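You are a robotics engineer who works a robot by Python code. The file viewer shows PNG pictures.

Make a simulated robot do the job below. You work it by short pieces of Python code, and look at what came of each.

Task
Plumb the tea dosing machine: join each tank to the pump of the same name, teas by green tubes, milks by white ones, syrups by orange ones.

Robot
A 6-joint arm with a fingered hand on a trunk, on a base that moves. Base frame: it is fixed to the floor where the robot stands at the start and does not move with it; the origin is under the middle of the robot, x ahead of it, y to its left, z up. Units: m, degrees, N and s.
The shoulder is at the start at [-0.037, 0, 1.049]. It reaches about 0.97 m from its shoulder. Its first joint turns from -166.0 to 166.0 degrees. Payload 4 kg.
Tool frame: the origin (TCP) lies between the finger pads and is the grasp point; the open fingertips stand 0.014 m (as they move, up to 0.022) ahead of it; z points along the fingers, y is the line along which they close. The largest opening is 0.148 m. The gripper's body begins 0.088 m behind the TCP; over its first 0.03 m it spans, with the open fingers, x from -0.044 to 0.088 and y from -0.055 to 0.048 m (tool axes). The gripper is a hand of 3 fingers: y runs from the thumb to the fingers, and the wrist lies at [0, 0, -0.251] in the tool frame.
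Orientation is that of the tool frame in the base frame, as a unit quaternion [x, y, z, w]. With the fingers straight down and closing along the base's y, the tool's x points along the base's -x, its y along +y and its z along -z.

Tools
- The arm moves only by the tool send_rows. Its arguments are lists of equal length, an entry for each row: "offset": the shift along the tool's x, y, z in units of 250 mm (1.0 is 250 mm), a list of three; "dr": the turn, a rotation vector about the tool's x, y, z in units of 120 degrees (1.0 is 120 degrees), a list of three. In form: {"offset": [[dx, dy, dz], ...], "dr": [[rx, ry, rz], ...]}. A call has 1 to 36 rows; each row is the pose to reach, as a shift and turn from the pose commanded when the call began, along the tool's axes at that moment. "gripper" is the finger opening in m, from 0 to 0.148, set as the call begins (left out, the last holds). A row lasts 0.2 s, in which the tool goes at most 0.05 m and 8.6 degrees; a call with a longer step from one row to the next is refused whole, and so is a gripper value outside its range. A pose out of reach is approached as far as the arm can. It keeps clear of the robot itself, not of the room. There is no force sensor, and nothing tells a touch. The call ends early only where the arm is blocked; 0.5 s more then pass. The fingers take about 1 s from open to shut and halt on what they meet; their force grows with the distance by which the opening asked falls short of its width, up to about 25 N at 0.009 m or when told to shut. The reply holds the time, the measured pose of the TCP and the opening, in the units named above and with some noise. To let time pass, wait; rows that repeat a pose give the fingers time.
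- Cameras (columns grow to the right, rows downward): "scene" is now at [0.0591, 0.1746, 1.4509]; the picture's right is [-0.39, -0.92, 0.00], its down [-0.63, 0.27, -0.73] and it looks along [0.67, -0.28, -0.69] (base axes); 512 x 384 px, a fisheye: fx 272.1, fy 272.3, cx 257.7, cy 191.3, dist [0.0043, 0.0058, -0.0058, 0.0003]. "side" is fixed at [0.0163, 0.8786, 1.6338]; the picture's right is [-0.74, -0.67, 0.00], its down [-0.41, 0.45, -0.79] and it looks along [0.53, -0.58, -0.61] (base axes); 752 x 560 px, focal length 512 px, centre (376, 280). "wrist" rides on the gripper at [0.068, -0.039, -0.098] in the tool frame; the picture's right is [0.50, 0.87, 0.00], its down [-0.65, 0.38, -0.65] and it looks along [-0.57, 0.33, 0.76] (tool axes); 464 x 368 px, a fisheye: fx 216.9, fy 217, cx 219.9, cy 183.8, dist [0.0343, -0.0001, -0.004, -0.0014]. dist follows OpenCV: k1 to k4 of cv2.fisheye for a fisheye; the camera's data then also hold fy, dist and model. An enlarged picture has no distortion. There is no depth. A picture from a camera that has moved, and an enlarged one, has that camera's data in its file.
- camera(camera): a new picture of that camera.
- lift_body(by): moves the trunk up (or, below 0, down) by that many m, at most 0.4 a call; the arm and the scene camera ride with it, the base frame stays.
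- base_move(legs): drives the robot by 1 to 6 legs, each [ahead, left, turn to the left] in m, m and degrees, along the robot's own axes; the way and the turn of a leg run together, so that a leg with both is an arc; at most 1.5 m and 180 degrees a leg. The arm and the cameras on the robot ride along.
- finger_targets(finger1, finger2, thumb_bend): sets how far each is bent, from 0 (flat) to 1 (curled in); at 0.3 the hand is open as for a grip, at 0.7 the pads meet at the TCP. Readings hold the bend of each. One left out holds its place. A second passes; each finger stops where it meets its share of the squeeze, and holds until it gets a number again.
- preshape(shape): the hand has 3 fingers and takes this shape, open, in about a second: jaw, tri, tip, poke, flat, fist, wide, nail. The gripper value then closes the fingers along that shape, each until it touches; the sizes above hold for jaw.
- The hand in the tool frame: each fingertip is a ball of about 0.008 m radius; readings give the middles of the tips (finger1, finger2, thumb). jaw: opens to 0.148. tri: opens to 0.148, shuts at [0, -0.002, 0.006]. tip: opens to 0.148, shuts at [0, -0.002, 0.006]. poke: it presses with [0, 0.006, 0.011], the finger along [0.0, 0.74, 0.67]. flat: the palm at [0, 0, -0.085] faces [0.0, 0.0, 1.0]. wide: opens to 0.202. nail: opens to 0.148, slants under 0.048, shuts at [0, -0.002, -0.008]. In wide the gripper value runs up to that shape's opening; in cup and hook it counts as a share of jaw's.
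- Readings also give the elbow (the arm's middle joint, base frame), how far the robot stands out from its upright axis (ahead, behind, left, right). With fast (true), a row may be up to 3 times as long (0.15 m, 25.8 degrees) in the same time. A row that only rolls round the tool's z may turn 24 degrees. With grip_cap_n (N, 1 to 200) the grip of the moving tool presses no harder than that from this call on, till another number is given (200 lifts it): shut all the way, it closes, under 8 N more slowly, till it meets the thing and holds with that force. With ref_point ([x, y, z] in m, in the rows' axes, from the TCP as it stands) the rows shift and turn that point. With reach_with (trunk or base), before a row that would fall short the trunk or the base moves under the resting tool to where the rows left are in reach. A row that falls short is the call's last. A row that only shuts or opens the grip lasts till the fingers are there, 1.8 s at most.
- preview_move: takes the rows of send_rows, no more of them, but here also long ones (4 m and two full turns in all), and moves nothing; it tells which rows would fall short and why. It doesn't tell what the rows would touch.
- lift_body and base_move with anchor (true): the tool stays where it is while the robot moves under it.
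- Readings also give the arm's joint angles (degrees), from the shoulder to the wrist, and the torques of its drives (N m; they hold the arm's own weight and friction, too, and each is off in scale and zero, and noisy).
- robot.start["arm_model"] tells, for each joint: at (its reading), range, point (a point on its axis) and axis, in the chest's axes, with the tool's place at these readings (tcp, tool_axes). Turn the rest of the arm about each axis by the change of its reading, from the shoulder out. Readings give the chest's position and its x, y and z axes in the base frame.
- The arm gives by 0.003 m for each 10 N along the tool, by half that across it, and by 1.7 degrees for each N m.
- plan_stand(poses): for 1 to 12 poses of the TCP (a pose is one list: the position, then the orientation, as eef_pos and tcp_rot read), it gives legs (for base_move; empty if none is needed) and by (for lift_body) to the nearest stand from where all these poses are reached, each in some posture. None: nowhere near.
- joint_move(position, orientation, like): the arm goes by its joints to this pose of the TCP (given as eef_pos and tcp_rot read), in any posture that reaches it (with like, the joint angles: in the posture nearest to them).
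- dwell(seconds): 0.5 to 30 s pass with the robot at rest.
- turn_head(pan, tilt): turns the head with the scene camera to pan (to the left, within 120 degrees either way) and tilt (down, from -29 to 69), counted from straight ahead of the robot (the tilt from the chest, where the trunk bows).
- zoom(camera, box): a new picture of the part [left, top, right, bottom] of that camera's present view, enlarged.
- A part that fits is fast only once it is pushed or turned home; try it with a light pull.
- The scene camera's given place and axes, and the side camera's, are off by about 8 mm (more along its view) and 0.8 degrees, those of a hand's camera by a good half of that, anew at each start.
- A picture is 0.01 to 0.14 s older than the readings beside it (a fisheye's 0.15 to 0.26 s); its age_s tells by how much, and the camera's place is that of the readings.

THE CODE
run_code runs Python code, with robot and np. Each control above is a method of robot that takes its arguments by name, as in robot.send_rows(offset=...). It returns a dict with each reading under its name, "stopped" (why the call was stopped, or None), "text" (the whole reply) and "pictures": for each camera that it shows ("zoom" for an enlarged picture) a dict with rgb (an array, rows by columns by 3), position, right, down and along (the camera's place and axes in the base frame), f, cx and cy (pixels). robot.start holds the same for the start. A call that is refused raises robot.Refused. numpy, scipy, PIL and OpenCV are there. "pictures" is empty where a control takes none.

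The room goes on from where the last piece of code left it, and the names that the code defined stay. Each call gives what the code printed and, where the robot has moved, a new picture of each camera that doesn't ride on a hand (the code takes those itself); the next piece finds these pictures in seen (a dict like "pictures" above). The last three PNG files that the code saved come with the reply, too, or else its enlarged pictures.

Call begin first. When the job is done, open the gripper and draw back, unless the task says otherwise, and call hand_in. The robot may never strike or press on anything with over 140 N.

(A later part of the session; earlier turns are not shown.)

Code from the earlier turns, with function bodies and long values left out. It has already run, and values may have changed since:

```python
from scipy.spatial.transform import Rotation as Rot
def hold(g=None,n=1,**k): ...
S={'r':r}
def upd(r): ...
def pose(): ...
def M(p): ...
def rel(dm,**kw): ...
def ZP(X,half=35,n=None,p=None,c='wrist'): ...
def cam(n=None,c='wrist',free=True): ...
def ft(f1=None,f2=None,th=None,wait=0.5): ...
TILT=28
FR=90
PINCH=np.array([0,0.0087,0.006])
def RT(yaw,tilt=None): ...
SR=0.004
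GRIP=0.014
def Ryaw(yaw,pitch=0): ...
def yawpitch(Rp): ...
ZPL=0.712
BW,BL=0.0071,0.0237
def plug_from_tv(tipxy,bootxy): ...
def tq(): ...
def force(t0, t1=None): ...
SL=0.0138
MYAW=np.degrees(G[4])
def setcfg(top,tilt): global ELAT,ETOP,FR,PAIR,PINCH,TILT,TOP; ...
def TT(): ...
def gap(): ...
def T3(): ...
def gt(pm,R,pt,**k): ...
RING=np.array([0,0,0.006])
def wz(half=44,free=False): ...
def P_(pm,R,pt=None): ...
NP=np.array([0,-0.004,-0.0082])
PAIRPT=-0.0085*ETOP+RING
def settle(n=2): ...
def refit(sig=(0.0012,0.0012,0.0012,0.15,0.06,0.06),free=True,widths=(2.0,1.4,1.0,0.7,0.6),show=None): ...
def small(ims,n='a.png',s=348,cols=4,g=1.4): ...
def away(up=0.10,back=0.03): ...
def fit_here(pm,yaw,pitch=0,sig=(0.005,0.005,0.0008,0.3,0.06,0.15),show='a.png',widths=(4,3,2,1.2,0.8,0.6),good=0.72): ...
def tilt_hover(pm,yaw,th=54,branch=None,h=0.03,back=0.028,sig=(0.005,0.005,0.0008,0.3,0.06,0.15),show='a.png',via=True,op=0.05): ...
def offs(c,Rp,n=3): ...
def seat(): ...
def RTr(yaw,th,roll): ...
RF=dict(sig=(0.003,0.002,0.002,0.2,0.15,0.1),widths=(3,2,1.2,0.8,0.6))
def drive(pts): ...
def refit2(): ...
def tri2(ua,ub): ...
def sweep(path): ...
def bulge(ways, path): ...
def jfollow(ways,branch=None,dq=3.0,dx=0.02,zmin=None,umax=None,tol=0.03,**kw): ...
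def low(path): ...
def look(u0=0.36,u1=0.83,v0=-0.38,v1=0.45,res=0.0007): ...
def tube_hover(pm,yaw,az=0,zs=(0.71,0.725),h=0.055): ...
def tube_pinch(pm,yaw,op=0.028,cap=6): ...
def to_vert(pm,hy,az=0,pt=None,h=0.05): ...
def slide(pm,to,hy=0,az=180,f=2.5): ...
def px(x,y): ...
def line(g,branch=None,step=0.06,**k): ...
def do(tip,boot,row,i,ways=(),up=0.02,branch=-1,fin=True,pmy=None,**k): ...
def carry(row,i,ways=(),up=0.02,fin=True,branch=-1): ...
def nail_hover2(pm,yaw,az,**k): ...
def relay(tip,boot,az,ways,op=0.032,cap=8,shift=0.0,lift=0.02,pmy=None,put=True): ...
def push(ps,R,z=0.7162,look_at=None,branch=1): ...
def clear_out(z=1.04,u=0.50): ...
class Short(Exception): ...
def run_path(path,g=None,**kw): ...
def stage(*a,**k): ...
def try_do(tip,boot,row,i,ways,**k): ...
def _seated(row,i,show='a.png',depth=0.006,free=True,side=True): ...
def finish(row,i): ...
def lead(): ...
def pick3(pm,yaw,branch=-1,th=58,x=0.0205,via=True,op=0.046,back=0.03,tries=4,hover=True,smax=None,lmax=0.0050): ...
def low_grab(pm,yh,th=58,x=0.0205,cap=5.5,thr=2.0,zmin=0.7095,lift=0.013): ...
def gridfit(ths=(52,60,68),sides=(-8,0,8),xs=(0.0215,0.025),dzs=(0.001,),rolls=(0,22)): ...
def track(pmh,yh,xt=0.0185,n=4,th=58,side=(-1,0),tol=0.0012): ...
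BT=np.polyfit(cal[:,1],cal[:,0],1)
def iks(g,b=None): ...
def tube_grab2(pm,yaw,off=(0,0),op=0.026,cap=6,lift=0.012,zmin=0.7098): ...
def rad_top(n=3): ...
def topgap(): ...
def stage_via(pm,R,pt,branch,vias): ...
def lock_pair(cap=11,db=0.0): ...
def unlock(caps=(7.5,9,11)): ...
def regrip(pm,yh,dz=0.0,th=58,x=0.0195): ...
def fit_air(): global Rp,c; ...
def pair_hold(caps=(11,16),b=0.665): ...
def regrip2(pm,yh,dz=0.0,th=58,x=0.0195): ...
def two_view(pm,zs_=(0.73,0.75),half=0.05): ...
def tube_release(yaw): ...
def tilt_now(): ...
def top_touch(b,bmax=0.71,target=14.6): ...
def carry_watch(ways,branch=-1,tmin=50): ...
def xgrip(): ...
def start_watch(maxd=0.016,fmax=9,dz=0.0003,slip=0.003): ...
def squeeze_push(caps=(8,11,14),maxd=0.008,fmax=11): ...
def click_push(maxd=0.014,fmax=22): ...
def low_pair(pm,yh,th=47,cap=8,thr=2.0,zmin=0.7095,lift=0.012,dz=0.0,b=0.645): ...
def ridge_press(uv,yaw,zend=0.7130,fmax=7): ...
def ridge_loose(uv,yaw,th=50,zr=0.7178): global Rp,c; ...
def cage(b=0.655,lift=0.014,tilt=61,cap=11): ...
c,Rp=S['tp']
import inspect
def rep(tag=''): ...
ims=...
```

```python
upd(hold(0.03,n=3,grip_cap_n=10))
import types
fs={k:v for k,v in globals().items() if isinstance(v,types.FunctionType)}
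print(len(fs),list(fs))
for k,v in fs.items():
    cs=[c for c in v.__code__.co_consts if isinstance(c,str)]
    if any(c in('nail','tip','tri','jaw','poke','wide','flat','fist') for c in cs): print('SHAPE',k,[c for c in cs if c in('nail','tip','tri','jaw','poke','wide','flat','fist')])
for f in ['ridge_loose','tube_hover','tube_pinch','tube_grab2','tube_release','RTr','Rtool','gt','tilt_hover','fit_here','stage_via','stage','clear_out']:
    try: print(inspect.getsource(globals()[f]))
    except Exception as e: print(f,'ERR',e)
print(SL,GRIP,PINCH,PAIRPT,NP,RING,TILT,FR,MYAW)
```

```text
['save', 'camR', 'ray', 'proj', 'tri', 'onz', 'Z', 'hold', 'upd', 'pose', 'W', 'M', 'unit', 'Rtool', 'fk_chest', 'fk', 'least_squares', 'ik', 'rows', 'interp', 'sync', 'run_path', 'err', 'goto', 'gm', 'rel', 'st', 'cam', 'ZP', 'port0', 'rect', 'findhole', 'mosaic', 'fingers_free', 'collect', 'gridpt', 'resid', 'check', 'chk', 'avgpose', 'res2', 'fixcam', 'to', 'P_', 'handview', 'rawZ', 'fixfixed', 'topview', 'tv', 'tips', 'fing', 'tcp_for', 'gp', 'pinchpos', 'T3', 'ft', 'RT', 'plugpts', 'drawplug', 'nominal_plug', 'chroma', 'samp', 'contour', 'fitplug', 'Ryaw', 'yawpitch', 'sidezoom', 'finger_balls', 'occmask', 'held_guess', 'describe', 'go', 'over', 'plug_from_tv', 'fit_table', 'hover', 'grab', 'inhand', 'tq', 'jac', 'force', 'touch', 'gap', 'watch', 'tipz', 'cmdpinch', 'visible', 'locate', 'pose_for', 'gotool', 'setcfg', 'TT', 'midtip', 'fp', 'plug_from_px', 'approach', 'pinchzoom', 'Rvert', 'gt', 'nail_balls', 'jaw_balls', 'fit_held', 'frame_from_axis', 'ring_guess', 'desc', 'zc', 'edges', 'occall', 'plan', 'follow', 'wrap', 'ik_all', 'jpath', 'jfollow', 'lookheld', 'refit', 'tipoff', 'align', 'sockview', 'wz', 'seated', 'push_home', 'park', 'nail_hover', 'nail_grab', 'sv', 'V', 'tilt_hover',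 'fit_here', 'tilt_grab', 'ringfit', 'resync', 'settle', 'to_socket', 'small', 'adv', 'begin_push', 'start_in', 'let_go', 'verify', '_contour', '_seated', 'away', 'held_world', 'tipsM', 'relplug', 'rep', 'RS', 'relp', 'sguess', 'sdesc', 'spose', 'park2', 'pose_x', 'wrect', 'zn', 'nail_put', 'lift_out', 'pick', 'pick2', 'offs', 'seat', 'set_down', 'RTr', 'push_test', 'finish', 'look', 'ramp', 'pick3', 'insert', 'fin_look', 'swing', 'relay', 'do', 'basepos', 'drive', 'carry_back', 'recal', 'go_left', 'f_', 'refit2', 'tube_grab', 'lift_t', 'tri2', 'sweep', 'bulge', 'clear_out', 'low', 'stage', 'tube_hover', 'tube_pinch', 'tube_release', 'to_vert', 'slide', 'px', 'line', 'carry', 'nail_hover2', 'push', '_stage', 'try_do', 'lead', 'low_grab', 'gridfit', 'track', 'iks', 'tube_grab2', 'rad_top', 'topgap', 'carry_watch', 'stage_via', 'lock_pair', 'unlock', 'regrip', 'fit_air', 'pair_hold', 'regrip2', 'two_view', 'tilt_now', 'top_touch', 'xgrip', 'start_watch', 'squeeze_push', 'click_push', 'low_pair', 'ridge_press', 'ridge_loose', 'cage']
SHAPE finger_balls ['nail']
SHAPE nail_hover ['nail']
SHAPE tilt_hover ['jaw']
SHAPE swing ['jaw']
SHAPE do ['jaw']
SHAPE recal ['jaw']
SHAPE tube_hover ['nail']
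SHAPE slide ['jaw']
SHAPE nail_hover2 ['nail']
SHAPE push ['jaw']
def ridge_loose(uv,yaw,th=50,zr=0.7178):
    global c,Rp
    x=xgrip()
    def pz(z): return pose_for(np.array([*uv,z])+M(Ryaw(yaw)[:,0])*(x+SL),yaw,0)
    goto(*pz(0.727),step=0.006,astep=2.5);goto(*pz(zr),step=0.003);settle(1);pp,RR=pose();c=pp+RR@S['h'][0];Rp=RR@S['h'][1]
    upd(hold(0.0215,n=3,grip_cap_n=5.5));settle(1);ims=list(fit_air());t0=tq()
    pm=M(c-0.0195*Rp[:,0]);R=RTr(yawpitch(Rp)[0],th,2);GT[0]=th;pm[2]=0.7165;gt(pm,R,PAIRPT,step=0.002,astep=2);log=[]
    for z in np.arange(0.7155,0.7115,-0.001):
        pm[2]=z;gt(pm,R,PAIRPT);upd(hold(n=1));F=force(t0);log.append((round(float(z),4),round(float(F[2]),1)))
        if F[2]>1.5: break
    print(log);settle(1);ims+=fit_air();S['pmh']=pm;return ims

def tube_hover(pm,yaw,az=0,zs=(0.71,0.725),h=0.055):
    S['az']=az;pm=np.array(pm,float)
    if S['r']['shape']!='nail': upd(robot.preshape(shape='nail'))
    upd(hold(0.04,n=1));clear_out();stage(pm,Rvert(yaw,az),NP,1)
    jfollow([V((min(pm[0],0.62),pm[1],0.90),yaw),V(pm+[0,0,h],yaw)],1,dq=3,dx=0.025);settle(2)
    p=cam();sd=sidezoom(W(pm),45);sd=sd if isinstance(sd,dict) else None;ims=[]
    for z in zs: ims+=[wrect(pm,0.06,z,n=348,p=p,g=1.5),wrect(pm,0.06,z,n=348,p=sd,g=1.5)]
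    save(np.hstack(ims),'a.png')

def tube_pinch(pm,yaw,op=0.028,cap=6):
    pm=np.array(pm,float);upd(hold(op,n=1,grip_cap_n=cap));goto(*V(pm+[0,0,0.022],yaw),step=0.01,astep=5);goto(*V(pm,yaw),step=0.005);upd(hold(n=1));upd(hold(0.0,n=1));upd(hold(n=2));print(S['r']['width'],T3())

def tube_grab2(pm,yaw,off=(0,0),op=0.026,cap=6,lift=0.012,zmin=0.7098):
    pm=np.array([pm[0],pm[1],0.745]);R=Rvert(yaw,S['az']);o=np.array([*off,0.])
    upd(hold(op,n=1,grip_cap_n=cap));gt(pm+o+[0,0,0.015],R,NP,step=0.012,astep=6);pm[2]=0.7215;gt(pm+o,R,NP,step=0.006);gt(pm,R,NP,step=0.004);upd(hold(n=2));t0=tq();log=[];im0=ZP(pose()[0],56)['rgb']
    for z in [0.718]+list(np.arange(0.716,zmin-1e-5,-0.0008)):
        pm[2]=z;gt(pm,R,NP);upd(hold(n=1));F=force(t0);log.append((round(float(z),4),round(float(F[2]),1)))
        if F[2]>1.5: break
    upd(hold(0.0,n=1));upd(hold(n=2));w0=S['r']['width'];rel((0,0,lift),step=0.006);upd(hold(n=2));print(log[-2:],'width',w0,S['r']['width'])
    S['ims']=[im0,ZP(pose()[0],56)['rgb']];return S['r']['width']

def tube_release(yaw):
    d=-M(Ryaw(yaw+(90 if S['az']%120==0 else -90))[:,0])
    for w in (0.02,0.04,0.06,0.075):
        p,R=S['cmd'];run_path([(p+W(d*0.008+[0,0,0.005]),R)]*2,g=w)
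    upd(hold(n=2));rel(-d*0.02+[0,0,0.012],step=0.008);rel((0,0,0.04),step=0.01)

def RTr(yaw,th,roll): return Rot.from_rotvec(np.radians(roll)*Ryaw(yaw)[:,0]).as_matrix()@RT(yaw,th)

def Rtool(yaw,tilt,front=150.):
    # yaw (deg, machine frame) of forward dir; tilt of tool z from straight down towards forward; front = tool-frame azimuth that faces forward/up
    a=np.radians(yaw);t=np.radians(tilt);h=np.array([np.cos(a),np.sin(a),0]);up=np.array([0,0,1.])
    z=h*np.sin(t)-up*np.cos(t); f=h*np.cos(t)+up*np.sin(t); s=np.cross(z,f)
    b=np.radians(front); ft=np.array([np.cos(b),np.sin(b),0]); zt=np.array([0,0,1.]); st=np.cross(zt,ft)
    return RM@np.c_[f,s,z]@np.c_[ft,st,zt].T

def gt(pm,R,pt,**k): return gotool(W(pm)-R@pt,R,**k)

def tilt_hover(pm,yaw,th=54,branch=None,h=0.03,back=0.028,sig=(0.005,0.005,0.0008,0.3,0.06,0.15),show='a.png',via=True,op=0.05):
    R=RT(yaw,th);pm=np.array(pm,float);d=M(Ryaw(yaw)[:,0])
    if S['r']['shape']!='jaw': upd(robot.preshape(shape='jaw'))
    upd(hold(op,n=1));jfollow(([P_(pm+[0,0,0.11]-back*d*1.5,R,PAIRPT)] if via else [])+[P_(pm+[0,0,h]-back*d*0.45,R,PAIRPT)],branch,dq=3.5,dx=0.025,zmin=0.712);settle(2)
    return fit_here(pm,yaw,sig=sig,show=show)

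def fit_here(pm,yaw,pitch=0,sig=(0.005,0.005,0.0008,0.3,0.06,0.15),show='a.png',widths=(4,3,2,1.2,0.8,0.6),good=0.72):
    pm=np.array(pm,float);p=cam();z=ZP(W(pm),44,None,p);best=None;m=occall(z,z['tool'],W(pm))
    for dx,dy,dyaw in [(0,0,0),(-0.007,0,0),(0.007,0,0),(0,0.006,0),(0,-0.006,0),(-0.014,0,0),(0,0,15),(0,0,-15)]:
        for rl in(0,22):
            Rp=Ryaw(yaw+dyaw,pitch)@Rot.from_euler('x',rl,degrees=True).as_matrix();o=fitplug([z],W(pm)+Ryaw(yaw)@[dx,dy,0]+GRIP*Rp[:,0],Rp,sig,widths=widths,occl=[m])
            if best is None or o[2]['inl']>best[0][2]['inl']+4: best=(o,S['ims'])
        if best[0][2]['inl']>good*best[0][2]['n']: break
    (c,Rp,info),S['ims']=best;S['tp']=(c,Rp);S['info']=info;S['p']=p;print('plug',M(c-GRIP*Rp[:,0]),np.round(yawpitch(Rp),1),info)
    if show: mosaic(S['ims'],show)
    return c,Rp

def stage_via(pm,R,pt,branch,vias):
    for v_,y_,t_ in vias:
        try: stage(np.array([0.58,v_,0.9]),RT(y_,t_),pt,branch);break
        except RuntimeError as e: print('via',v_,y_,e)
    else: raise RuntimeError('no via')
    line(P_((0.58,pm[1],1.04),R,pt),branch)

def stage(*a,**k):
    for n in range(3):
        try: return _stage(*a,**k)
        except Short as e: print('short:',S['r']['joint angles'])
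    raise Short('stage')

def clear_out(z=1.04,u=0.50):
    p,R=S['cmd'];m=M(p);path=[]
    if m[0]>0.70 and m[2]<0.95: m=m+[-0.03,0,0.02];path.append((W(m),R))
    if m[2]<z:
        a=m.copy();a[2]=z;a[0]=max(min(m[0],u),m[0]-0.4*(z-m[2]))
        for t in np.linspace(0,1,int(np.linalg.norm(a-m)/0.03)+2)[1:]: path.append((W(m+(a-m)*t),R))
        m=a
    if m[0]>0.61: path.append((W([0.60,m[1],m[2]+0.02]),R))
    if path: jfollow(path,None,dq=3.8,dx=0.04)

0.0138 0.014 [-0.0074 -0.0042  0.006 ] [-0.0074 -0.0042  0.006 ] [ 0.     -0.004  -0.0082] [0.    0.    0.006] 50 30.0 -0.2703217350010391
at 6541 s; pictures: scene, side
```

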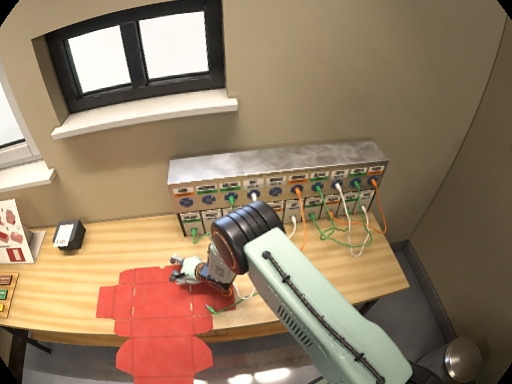

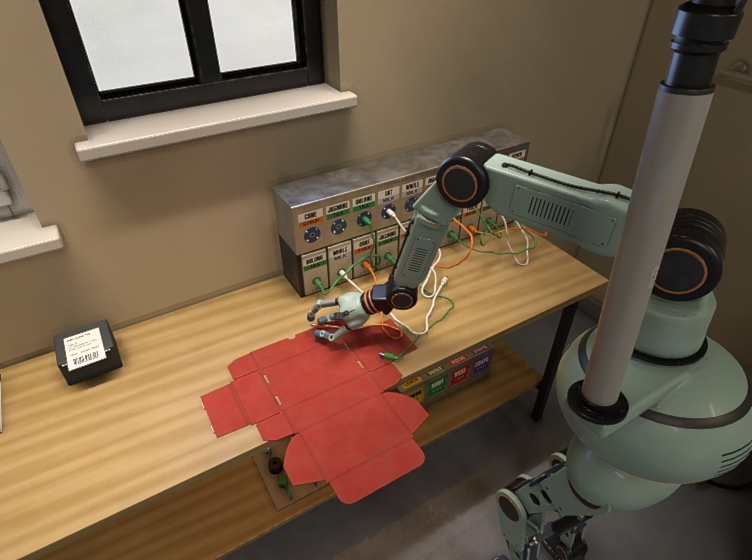

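```python
rel((0,0,0.03),step=0.008);upd(hold(0.05,n=2));away(0.10,0.05)
try:
    look(0.40,0.83,-0.08,0.60,res=0.0006)
except Exception as e:
    print('ERR',e)
```

```text
at 6556 s; pictures: scene, side, a.png
```

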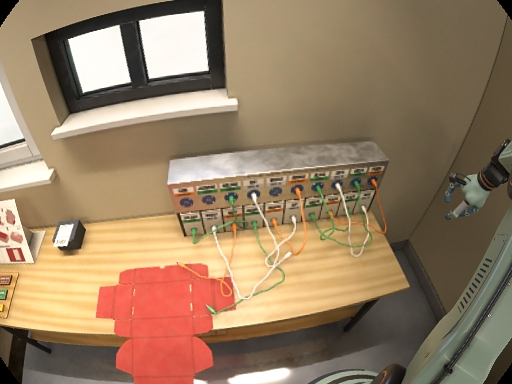

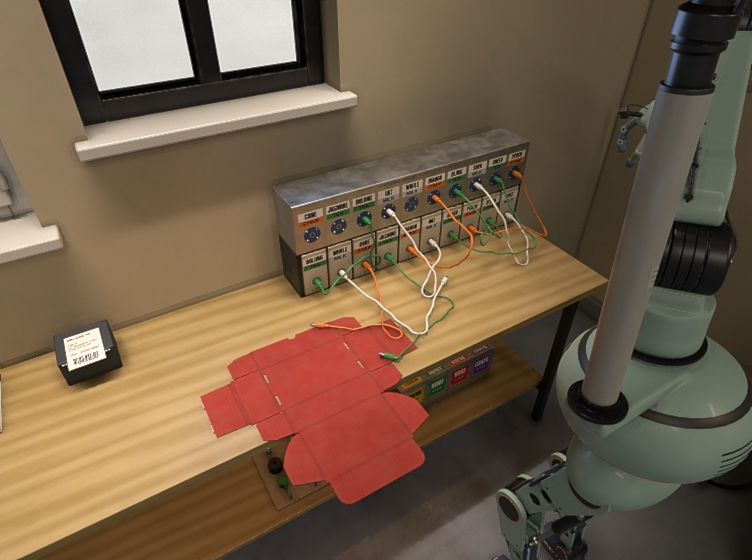

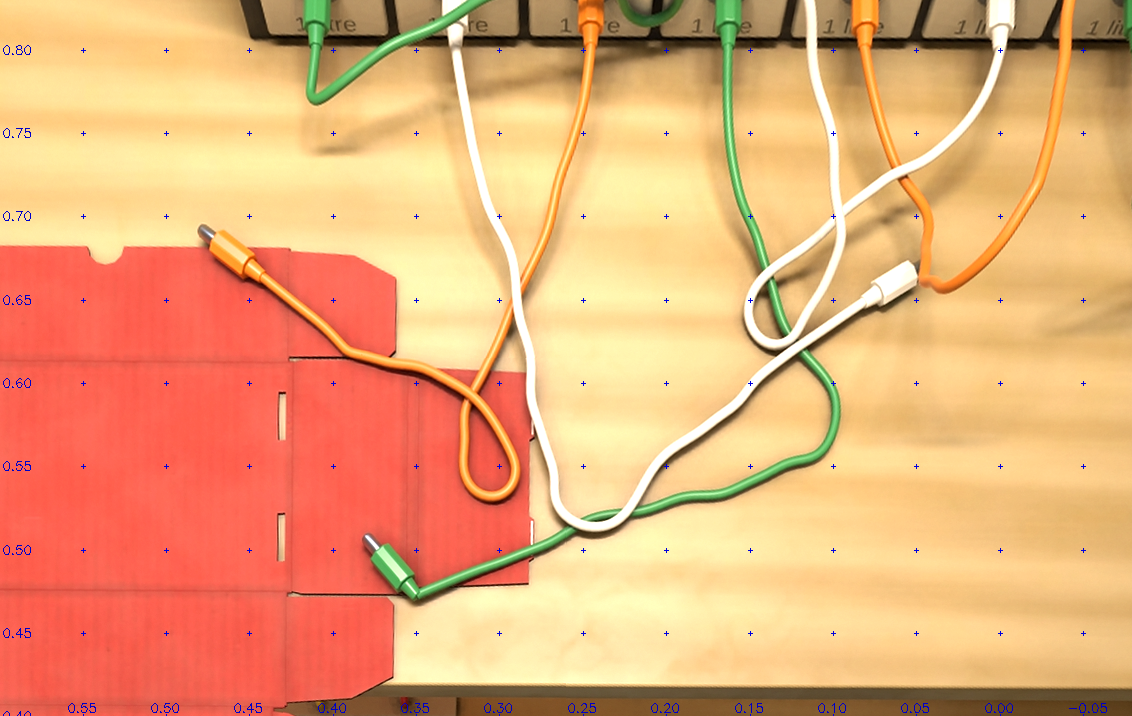

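```python
pm,yaw=plug_from_tv((201,228),(263,278));print(pm,yaw,BL,BW,SR,ZPL)
for th in (10,15,22,30,38,45,52,58):
    print(th,iks(P_(pm,RT(yaw,th),PAIRPT)))
for w in [(0.66,0.46,0.78,40),(0.665,0.44,0.84,25),(0.68,0.42,0.89,10),(0.715,0.403,0.907,0),(0.77,0.403,0.905,0)]:
    print(w,iks(P_(w[:3],RT(w[3],62),PAIRPT)))
print(BT)
```

```text
[0.6754 0.4573 0.712 ] 51.11550356628539 0.0237 0.0071 0.004 0.712
10 [[-31, 82, 0, 41, 1, 43, 39]]
15 [[-31, 78, 0, 51, 5, 32, 35]]
22 [[-30, 75, 0, 61, 17, 20, 23]]
30 [[-29, 73, 0, 70, 60, 10, -21], [-29, 73, 0, 70, -120, -10, 159]]
38 [[-27, 72, 0, 76, 122, 15, -83], [-27, 72, 0, 76, -58, -15, 97]]
45 [[-26, 73, 0, 79, -41, -24, 79], [-26, 73, 0, 79, 139, 24, -101]]
52 [[-25, 75, 0, 81, -35, -34, 71], [-25, 75, 0, 81, 145, 34, -109]]
58 [[-24, 77, 0, 82, 148, 43, -112], [-24, 77, 0, 82, -32, -43, 68]]
(0.66, 0.46, 0.78, 40) [[-30, 68, 0, 96, -10, -50, 60]]
(0.665, 0.44, 0.84, 25) [[-35, 59, 0, 103, 13, -49, 53]]
(0.68, 0.42, 0.89, 10) [[-38, 54, 0, 103, 37, -47, 44], [-39, 54, 0, 103, -143, 47, -136]]
(0.715, 0.403, 0.907, 0) [[-38, 54, 0, 95, 53, -45, 34], [-38, 54, 0, 95, -127, 45, -146]]
(0.77, 0.403, 0.905, 0) [[-35, 58, 0, 84, 56, -40, 27], [-35, 58, 0, 84, -124, 40, -153]]
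[-5.3772  0.747 ]
at 6556 s; pictures: none, as the robot has not moved
```

```python
pm=np.array([0.6745,0.4573,0.7143]);R=RT(yaw,18)
upd(hold(0.05,n=1));stage(pm,R,PAIRPT,1);line(P_(pm+[-0.03,-0.01,0.12],R,PAIRPT),1)
tilt_hover(pm,yaw,th=18,branch=1,h=0.035,back=0.01,via=False,show=None);small(S['ims']+[cam()['rgb']],s=464,g=1)
```

```text
plug [0.6726 0.4572 0.7153] [51.1 -2.9] {'x': [-1.2, 1.4, 1.0, 1.4, 2.9, -0.1], 'inl': 135, 'n': 145, 'mad': 0.104}
at 6569 s; pictures: scene, side, a.png
```

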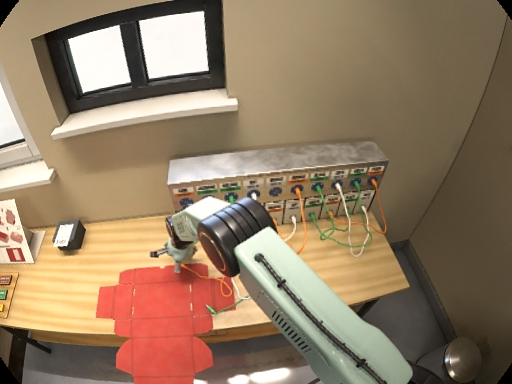

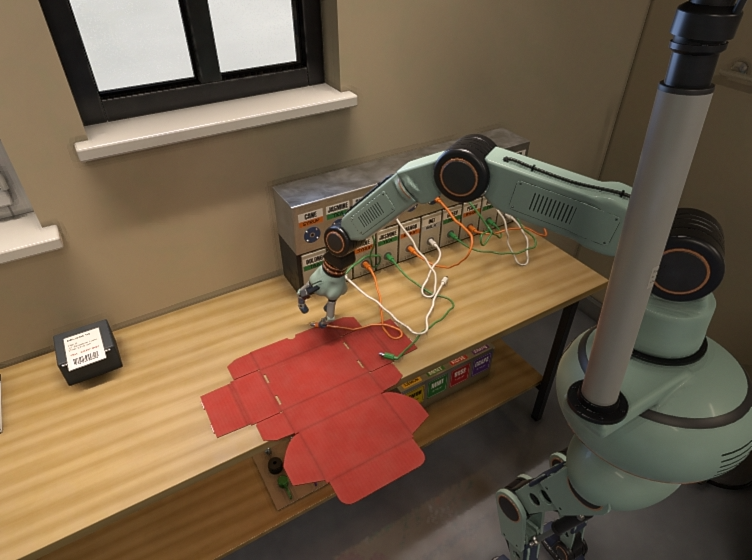

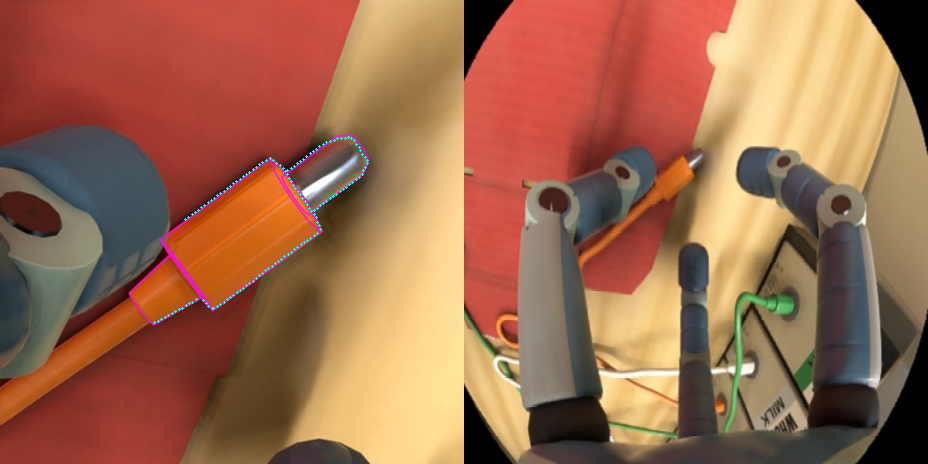

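```python
def lever(th=18,x=0.0207,surf=0.7073,r1=0.0223,rp=0.0198,thr=3.0,roll=0):
    global c,Rp
    c,Rp=S['tp'];yaw=yawpitch(Rp)[0];R=RTr(yaw,th,roll);a=M(Ryaw(yaw)[:,0])
    upd(hold(n=1,grip_cap_n=8));ft(f1=float(np.polyval(BT,r1)),f2=float(np.polyval(BT,rp)),th=float(np.polyval(BT,rp)),wait=0)
    T=np.mean([(upd(hold(n=1)),TT())[1] for k in range(3)],0);pt=T[PAIR].mean(0);pt=pt+0.5*((T[TOP]-pt)@ELAT)*ELAT;S['pt']=pt
    pm=M(c)-x*a;pm[2]=surf+0.026;gt(pm,R,pt,step=0.006,astep=3);pm[2]=surf+0.015;gt(pm,R,pt,step=0.004);settle(1);t0=S['t0']=tq();log=[];print(offs(c,Rp,2).tolist())
    for z in np.arange(surf+0.0135,surf+0.005,-0.001):
        pm[2]=z;gt(pm,R,pt);upd(hold(n=1));F=force(t0);log.append((round(float(z),4),round(float(F[2]),1)))
        if F[2]>thr: break
    print(log);settle(1);S['pmh']=pm;S['yh']=yaw;print(offs(c,Rp,2).tolist())
    sg=np.sign(yawpitch(Rot.from_rotvec(0.1*Ryaw(yaw)[:,1]).as_matrix()@Ryaw(yaw))[1])
    Rp=Ryaw(yaw,sg*8);return fit_air()
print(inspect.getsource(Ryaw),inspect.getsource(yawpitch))
ims=lever();rep2=lambda tag='':print(tag,'seat %.1f top %.1f x %.1f tilt %.1f'%(seat()*1e3,topgap()*1e3,xgrip()*1e3,tilt_now()),gap(),S['r']['bend']);rep2();small(ims+[ZP(pose()[0],56)['rgb']],s=464,g=1)
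```

```text
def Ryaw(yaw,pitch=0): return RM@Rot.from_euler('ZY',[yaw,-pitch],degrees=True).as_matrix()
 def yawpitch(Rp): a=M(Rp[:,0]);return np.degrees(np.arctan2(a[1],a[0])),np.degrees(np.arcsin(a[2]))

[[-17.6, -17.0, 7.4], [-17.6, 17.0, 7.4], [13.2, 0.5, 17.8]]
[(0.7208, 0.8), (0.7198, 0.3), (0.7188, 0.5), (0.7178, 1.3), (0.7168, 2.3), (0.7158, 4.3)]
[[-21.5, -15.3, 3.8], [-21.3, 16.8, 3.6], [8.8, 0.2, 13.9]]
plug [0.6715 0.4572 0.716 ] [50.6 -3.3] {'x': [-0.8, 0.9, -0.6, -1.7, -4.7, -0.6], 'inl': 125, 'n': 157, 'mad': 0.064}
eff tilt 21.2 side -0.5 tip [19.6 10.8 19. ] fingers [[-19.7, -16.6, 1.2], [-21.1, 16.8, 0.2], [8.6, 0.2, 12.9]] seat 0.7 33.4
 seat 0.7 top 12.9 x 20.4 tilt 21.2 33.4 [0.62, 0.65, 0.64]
at 6583 s; pictures: scene, side, a.png
```

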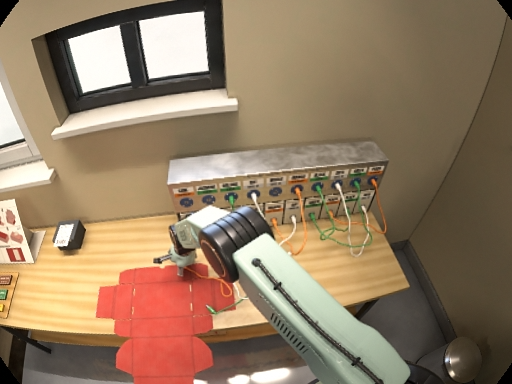

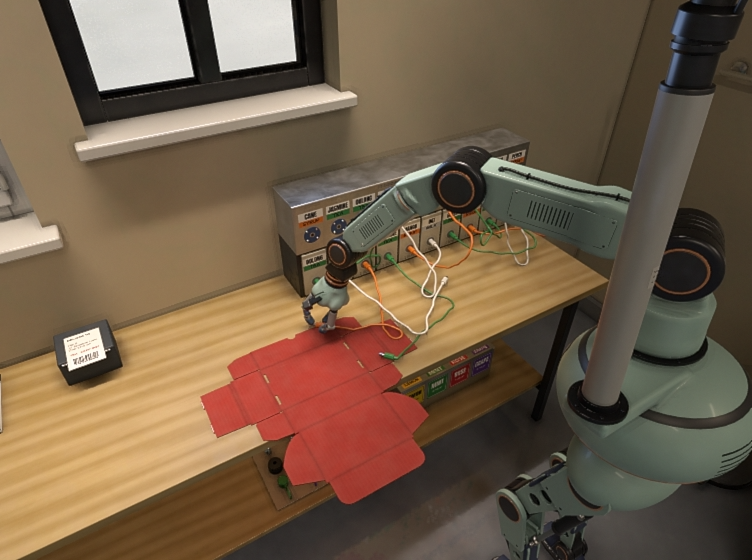

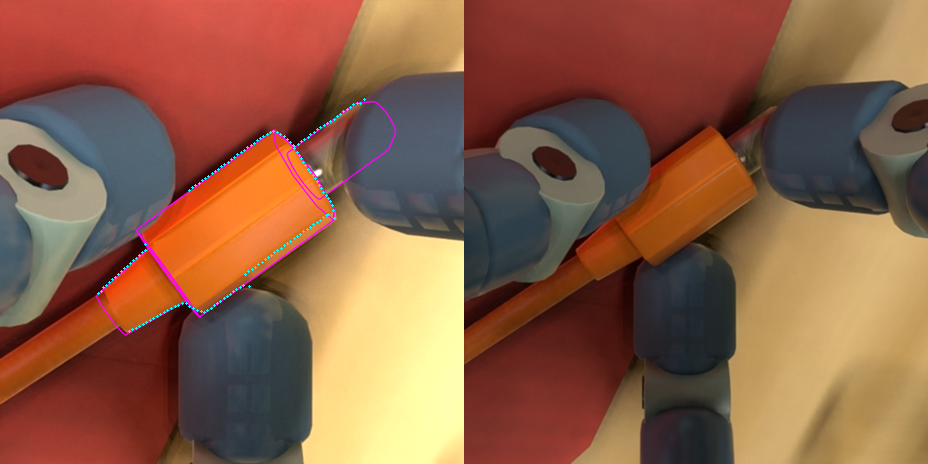

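```python
ims=[];pm=S['pmh'].copy();pm[2]=0.7168;pt=TT()[PAIR].mean(0);pt=pt+0.5*((TT()[TOP]-pt)@ELAT)*ELAT;S['pt']=pt
for th in (11,7,4):
    gt(pm,RTr(S['yh'],th,0),pt,step=0.002,astep=1.5);settle(1);F=force(S['t0']);print(th,F.round(1))
    ims+=fit_air();rep2()
    if F[2]>7: break
small(ims,s=400,g=1)
```

```text
11 [-0.7  0.1  1.4]
plug [0.6721 0.4556 0.7178] [ 53.2 -11.5] {'x': [-0.9, -1.5, 1.8, -1.4, 8.2, 2.7], 'inl': 133, 'n': 165, 'mad': 0.081}
eff tilt 22.5 side 2.0 tip [19.8  9.4 17. ] fingers [[-20.1, -17.5, -2.0], [-18.8, 15.6, -1.7], [11.0, -1.9, 11.3]] seat -1.8 33.1
 seat -1.8 top 11.3 x 19.5 tilt 22.5 33.1 [0.62, 0.64, 0.64]
7 [ 0.7  0.2 -1.7]
plug [0.6666 0.4497 0.7154] [54.4 -0.7] {'x': [-0.6, 0.9, -2.6, -4.7, -10.8, 0.8], 'inl': 115, 'n': 128, 'mad': 0.061}
eff tilt 7.8 side 3.4 tip [14.5  5.9 11. ] fingers [[-12.3, -17.8, 2.3], [-10.2, 16.3, 1.7], [20.7, -4.4, 6.3]] seat 2.0 34.1
 seat 2.0 top 6.3 x 11.2 tilt 7.8 34.1 [0.62, 0.64, 0.64]
4 [ 0.5  0.4 -2.4]
plug [0.667  0.4486 0.715 ] [58.4  5.2] {'x': [-0.7, -1.0, -0.4, -4.6, -6.0, 3.7], 'inl': 116, 'n': 124, 'mad': 0.065}
eff tilt -1.1 side 7.3 tip [14.8  4.4  7.7] fingers [[-12.5, -17.5, 2.8], [-8.1, 16.3, 2.2], [21.6, -6.5, 1.8]] seat 2.5 34.1
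 seat 2.5 top 1.8 x 10.3 tilt -1.1 34.1 [0.62, 0.64, 0.64]
at 6588 s; pictures: scene, side, a.png
```

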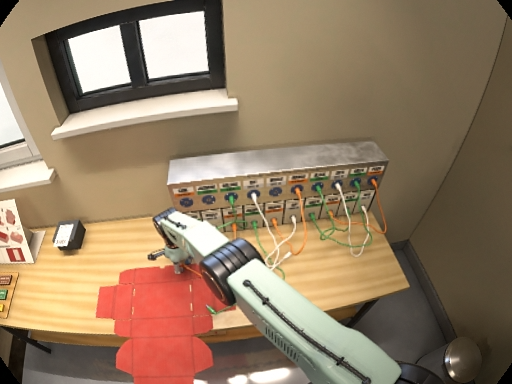

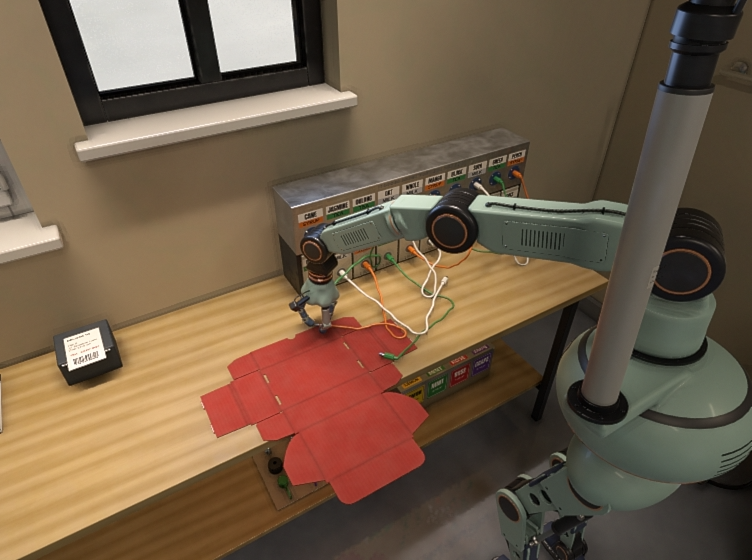

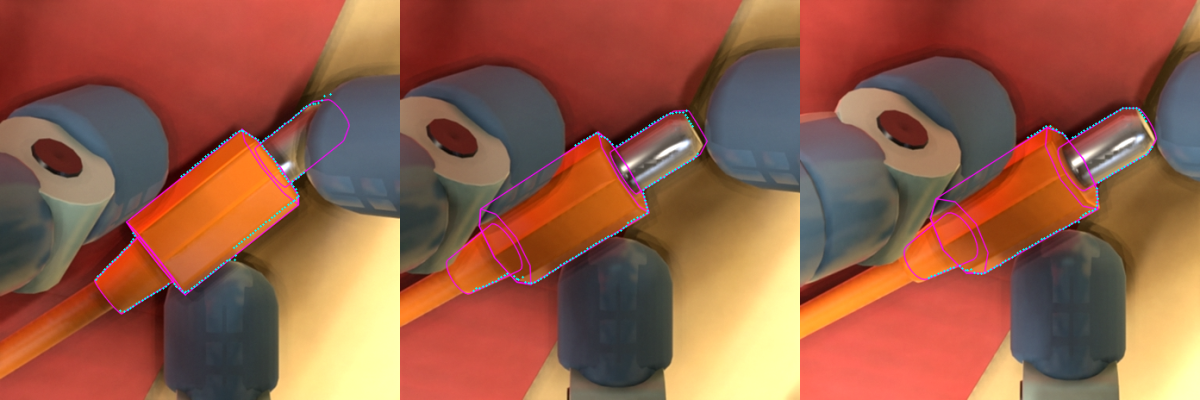

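```python
rel((0,0,0.012),step=0.004);gt(S['pmh']*[1,1,0]+[-0.005,-0.007,0.735],RTr(56,14,0),S['pt'],step=0.004,astep=2);upd(hold(0.04,n=3));settle(1)
fit_here((0.667,0.4486,0.7146),58,show=None);ims=list(S['ims'])
ims+=lever(th=13,r1=0.0205,thr=2.0);rep2();small(ims,s=400,g=1)
```

```text
plug [0.6661 0.4492 0.7159] [53.4 -2.8] {'x': [0.0, 1.1, 1.3, -5.0, 3.0, -4.5], 'inl': 158, 'n': 164, 'mad': 0.112}
[[-21.6, -15.3, 6.9], [-21.9, 17.4, 7.3], [9.2, 0.2, 14.8]]
[(0.7208, -0.4), (0.7198, 0.4), (0.7188, -0.2), (0.7178, -0.3), (0.7168, 1.7), (0.7158, 2.1)]
[[-19.4, -18.5, 3.5], [-19.7, 15.3, 2.4], [10.1, -0.8, 9.6]]
plug [0.6617 0.4457 0.717 ] [57.6  2.1] {'x': [-5.5, 1.0, -1.4, -22.9, -9.2, 6.0], 'inl': 118, 'n': 133, 'mad': 0.069}
eff tilt 10.8 side 4.1 tip [17.6  6.7 11.9] fingers [[-16.6, -17.3, 0.8], [-12.8, 13.5, -0.6], [15.1, -3.5, 6.4]] seat 0.1 31.1
 seat 0.1 top 6.4 x 14.7 tilt 10.8 31.1 [0.63, 0.64, 0.66]
at 6605 s; pictures: scene, side, a.png
```

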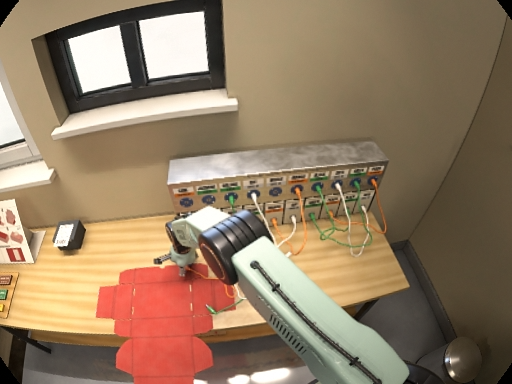

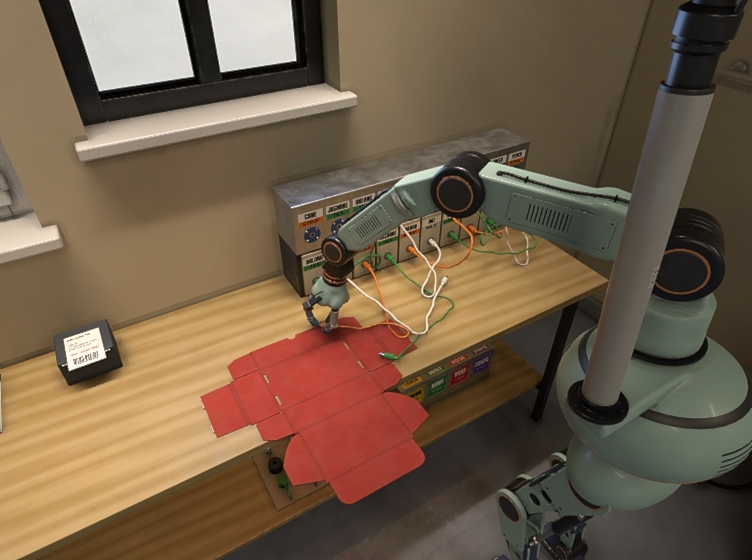

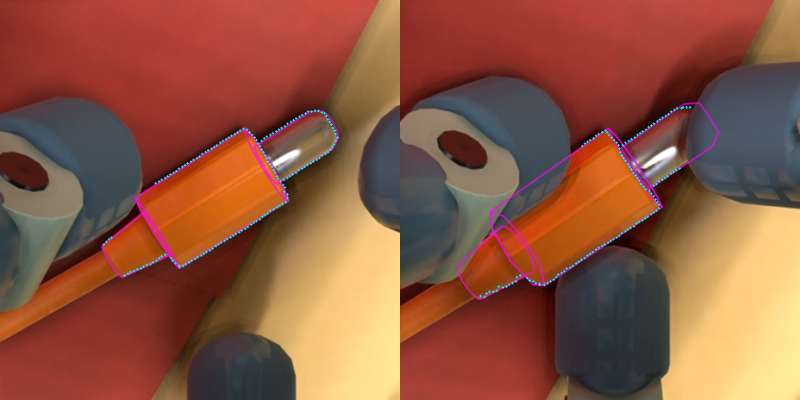

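```python
def Tm(n=3): return np.mean([(upd(hold(n=1)),TT())[1] for k in range(n)],0)
def lever2(th0=20,xt=0.0070,zp=0.7168,r1=0.0205,rp=0.0205,thmin=10,goal=-9):
    global c,Rp
    c,Rp=S['tp'];yaw=yawpitch(Rp)[0]
    upd(hold(n=1,grip_cap_n=8));ft(f1=float(np.polyval(BT,r1)),f2=float(np.polyval(BT,rp)),th=float(np.polyval(BT,rp)),wait=0)
    T=Tm(4);pt=T[PAIR].mean(0);pt=pt+0.5*((T[TOP]-pt)@ELAT)*ELAT;S['pt']=pt;D=(T[TOP]-pt)@ETOP;x=D*np.cos(np.radians(16))-xt;print('D',D,'x',x)
    pm=M(c)-x*M(Ryaw(yaw)[:,0]);pm[2]=zp+0.014;gt(pm,RTr(yaw,th0,0),pt,step=0.006,astep=3);pm[2]=zp+0.002;gt(pm,RTr(yaw,th0,0),pt,step=0.003);settle(1);ims=list(fit_air())
    yaw=yawpitch(Rp)[0];pm=M(c)-x*M(Ryaw(yaw)[:,0]);pm[2]=zp;gt(pm,RTr(yaw,th0,0),pt,step=0.002,astep=2);settle(1);S['pmh']=pm;S['yh']=yaw;p0=yawpitch(Rp)[1]
    for th in np.arange(th0-3,thmin-0.01,-1.5):
        gt(pm,RTr(yaw,th,0),pt,step=0.002,astep=1.5);upd(hold(n=2));im=fit_air();S['th']=th
        if yawpitch(Rp)[1]<goal or xgrip()<x-0.003: break
    return ims+im
rel((0,0,0.012),step=0.004);gt(S['pmh']*[1,1,0]+[-0.003,-0.004,0.735],RTr(56,18,0),S['pt'],step=0.004,astep=2);upd(hold(0.04,n=3));settle(1)
fit_here((0.6617,0.4457,0.7146),57,show=None);ims=list(S['ims'])
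ims+=lever2();rep2(S['th']);small(ims,s=400,g=1)
```

```text
plug [0.6613 0.4451 0.7161] [54.  -3.3] {'x': [-0.7, -0.0, 1.5, -4.8, 3.4, -2.9], 'inl': 152, 'n': 160, 'mad': 0.176}
D 0.03100278209161218 x 0.022801786892189264
plug [0.6607 0.4453 0.7171] [54.9 -1.4] {'x': [-0.2, 0.7, 1.0, -9.4, -1.9, 0.7], 'inl': 140, 'n': 150, 'mad': 0.044}
eff tilt 21.6 side 0.8 tip [20.2  9.8 19.7] fingers [[-22.5, -19.4, 1.0], [-22.2, 16.9, 0.7], [6.4, -1.7, 12.5]] seat 0.9 36.3
plug [0.6623 0.4453 0.7182] [57.1 -6. ] {'x': [0.9, -1.4, 1.1, 2.6, 4.7, 2.1], 'inl': 130, 'n': 158, 'mad': 0.061}
eff tilt 23.1 side 2.1 tip [20.6 13.  19.1] fingers [[-24.9, -16.3, -0.1], [-22.3, 19.7, -1.4], [5.1, 0.5, 11.8]] seat -0.7 36.2
plug [0.6621 0.4452 0.719 ] [ 57.4 -13.1] {'x': [-0.2, 0.4, 0.6, -17.5, 6.9, -1.4], 'inl': 128, 'n': 142, 'mad': 0.06}
eff tilt 28.7 side 2.3 tip [20.  11.6 20.3] fingers [[-24.2, -17.1, -2.2], [-23.5, 20.9, -2.5], [5.7, 2.2, 11.5]] seat -2.4 38.0
15.5 seat -2.4 top 11.5 x 23.8 tilt 28.7 38.0 [0.63, 0.63, 0.62]
at 6618 s; pictures: scene, side, a.png
```

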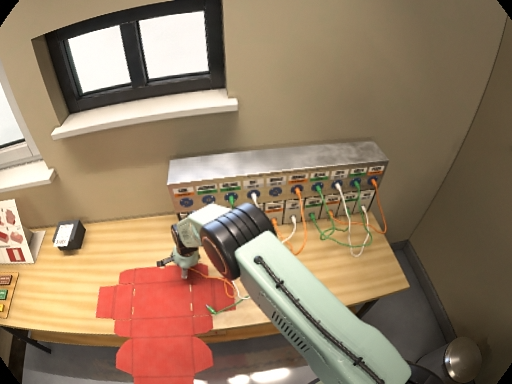

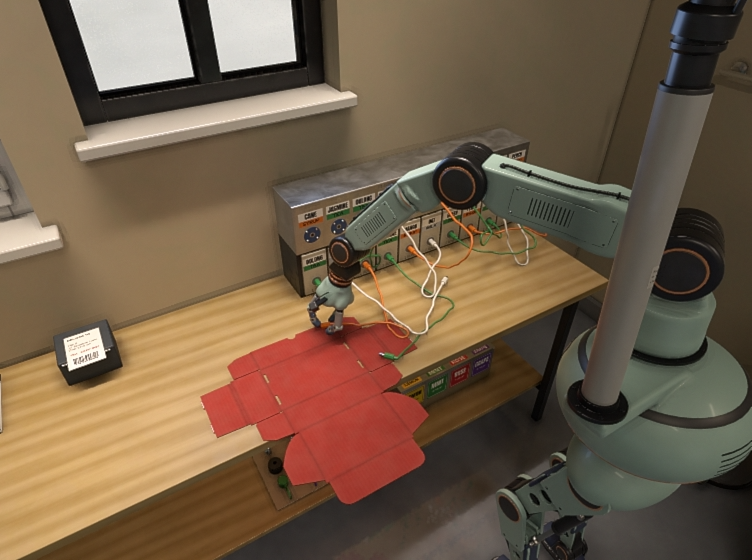

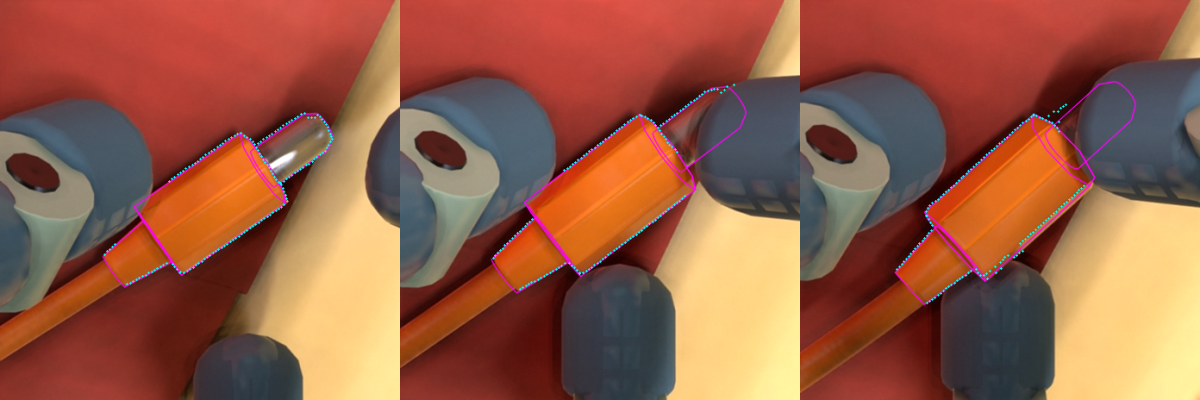

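```python
T=Tm(4);pp,RR=S['cmd'];topw=M(pp+RR@T[TOP]);print(topw,M(pp+RR@T[PAIR].mean(0)))
ft(f2=float(np.polyval(BT,0.0178)),th=float(np.polyval(BT,0.0178)),wait=0)
T=Tm(4);print(M(pp+RR@T[PAIR].mean(0)),gap())
ims=list(fit_air());rep2()
t0=tq();gt(topw,RTr(S['yh'],18,0),T[TOP],step=0.002,astep=1.3);upd(hold(n=2));print(force(t0).round(1));pp,RR=S['cmd'];print(M(pp+RR@T[PAIR].mean(0)))
ims+=fit_air();rep2();small(ims,s=400,g=1)
```

```text
[0.673  0.4634 0.7244] [0.6561 0.4385 0.7171]
[0.6555 0.4399 0.7168] 31.9
plug [0.6573 0.4413 0.7168] [56.3  0.8] {'x': [1.5, 1.9, -1.8, 30.6, -13.9, 2.6], 'inl': 145, 'n': 146, 'mad': 0.077}
eff tilt 14.8 side 1.3 tip [17.6  9.  14.3] fingers [[-16.1, -15.3, 1.1], [-17.1, 16.6, 0.1], [12.7, -0.8, 7.8]] seat 0.6 31.9
 seat 0.6 top 7.8 x 16.6 tilt 14.8 31.9 [0.63, 0.65, 0.63]
[-1.8  0.2  3.4]
[0.6557 0.4402 0.7156]
plug [0.6571 0.4418 0.7157] [57.9  3.1] {'x': [0.3, 0.5, -1.1, -5.0, -2.3, 1.6], 'inl': 148, 'n': 152, 'mad': 0.065}
eff tilt 14.8 side 2.9 tip [18.2  8.2 14.5] fingers [[-16.7, -15.4, 1.3], [-16.8, 16.4, 0.3], [12.5, -1.8, 8.0]] seat 0.8 31.9
 seat 0.8 top 8.0 x 16.7 tilt 14.8 31.9 [0.63, 0.65, 0.64]
at 6626 s; pictures: scene, side, a.png
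```

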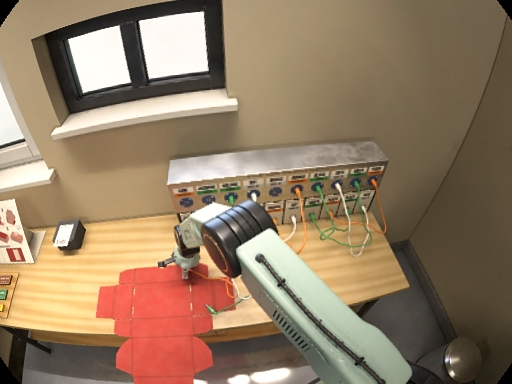

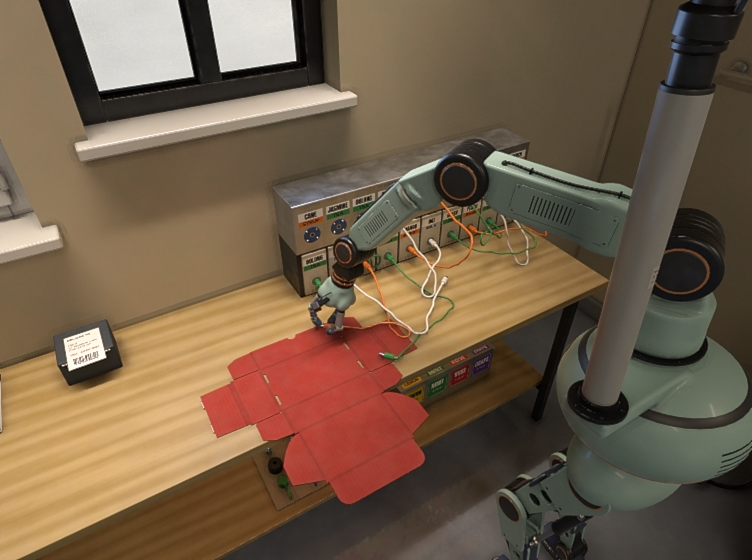

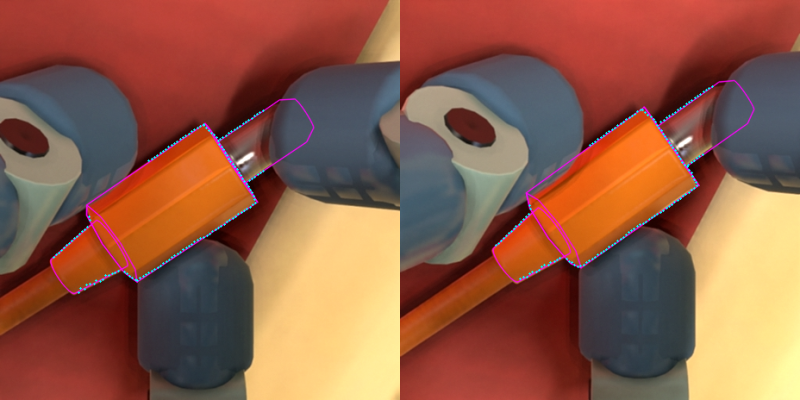

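```python
def lever3(th0=22,xt=0.0065,zp=0.7165,r1=0.0188,rp=0.0198,thmin=10,goal=-7.5,cap=8):
    global c,Rp
    c,Rp=S['tp'];yaw=yawpitch(Rp)[0]
    upd(hold(n=1,grip_cap_n=cap));ft(f1=float(np.polyval(BT,r1)),f2=float(np.polyval(BT,rp)),th=float(np.polyval(BT,rp)),wait=0)
    T=Tm(4);pt=T[PAIR].mean(0);pt=pt+0.5*((T[TOP]-pt)@ELAT)*ELAT;S['pt']=pt;D=(T[TOP]-pt)@ETOP;x=D*np.cos(np.radians(17))-xt;print('D',D,'x',x)
    pm=M(c)-x*M(Ryaw(yaw)[:,0]);pm[2]=zp+0.014;gt(pm,RTr(yaw,th0,0),pt,step=0.006,astep=3);pm[2]=zp+0.002;gt(pm,RTr(yaw,th0,0),pt,step=0.003);settle(1);ims=list(fit_air())
    yaw=yawpitch(Rp)[0];pm=M(c)-x*M(Ryaw(yaw)[:,0]);pm[2]=zp;gt(pm,RTr(yaw,th0,0),pt,step=0.002,astep=2);settle(1);S['pmh']=pm;S['yh']=yaw
    for th in np.arange(th0-2,thmin-0.01,-1.0):
        gt(pm,RTr(yaw,th,0),pt,step=0.002,astep=1.5);upd(hold(n=1));im=fit_air();S['th']=th
        if xgrip()<x-0.003: print('slid');return ims+im,False
        if yawpitch(Rp)[1]<goal: break
    ft(f2=0.72,th=0.72,wait=0);rel((0,0,0.004),step=0.003);upd(hold(n=1));ims+=im
    refit(**RF);return ims+S['ims'],True
rel((0,0,0.012),step=0.004);gt(S['pmh']*[1,1,0]+[-0.002,-0.003,0.735],RTr(56,20,0),S['pt'],step=0.004,astep=2);upd(hold(0.04,n=3));settle(1)
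fit_here((0.657,0.4418,0.7146),57,show=None);ims=list(S['ims'])
im,ok=lever3();rep2(S['th']);small(ims+im,s=348,g=1)
```

```text
plug [0.659  0.4412 0.7167] [55.2 -3.3] {'x': [0.6, -2.0, 2.1, -5.6, 3.4, -1.7], 'inl': 168, 'n': 178, 'mad': 0.141}
D 0.02888640461006964 x 0.021124206111282153
plug [0.6592 0.4409 0.7176] [57.4  0.5] {'x': [-0.2, -0.3, 0.9, 31.2, -3.1, 3.2], 'inl': 127, 'n': 144, 'mad': 0.045}
eff tilt 21.2 side 2.2 tip [20.1 10.1 20. ] fingers [[-22.3, -15.2, 0.4], [-19.6, 17.0, 1.4], [5.8, -2.6, 11.7]] seat 0.9 32.3
plug [0.6573 0.4418 0.7195] [59.8  2.5] {'x': [-0.3, 2.6, 1.0, -17.0, -1.4, 2.8], 'inl': 124, 'n': 143, 'mad': 0.069}
eff tilt 17.6 side 2.5 tip [23.1  9.8 14.9] fingers [[-23.1, -16.7, -2.9], [-22.1, 16.1, -0.5], [6.1, -2.3, 7.0]] seat -1.7 32.9
plug [0.6573 0.4434 0.7213] [66.6  8.9] {'x': [1.5, -5.2, 1.8, -25.4, -7.8, 5.2], 'inl': 95, 'n': 128, 'mad': 0.091}
eff tilt 10.1 side 9.1 tip [26.9  7.3  9.5] fingers [[-26.6, -16.2, -3.8], [-19.8, 13.0, -2.2], [6.0, -4.7, 2.5]] seat -3.0 30.0
plug [0.6562 0.4414 0.7209] [61.1 -2.2] {'x': [-2.3, 0.2, -0.1, 7.0, 10.7, -6.2], 'inl': 130, 'n': 164, 'mad': 0.066}
eff tilt 20.4 side 3.8 tip [22.6  7.8 14.1] fingers [[-21.8, -17.5, -4.9], [-20.5, 14.9, -3.2], [8.5, -7.0, 5.9]] seat -4.0 32.5
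plug [0.6558 0.4401 0.7196] [66.  -9.6] {'x': [-1.3, -0.2, -1.3, 0.6, 7.4, 4.8], 'inl': 119, 'n': 139, 'mad': 0.053}
eff tilt 26.8 side 8.6 tip [20.9  4.7 17.6] fingers [[-20.5, -17.1, -3.2], [-16.2, 14.6, -1.8], [5.0, -3.2, 10.0]] seat -2.5 32.0
refit eff tilt 21.9 side 1.4 tip [17.8  7.8 19.2] fingers [[-15.7, -14.9, 0.6], [-16.3, 13.0, 1.4], [8.2, -2.2, 11.2]] 120 128 0.109 27.9
17.0 seat 1.0 top 11.2 x 16.0 tilt 21.9 27.9 [0.64, 0.65, 0.67]
at 6648 s; pictures: scene, side, a.png
```

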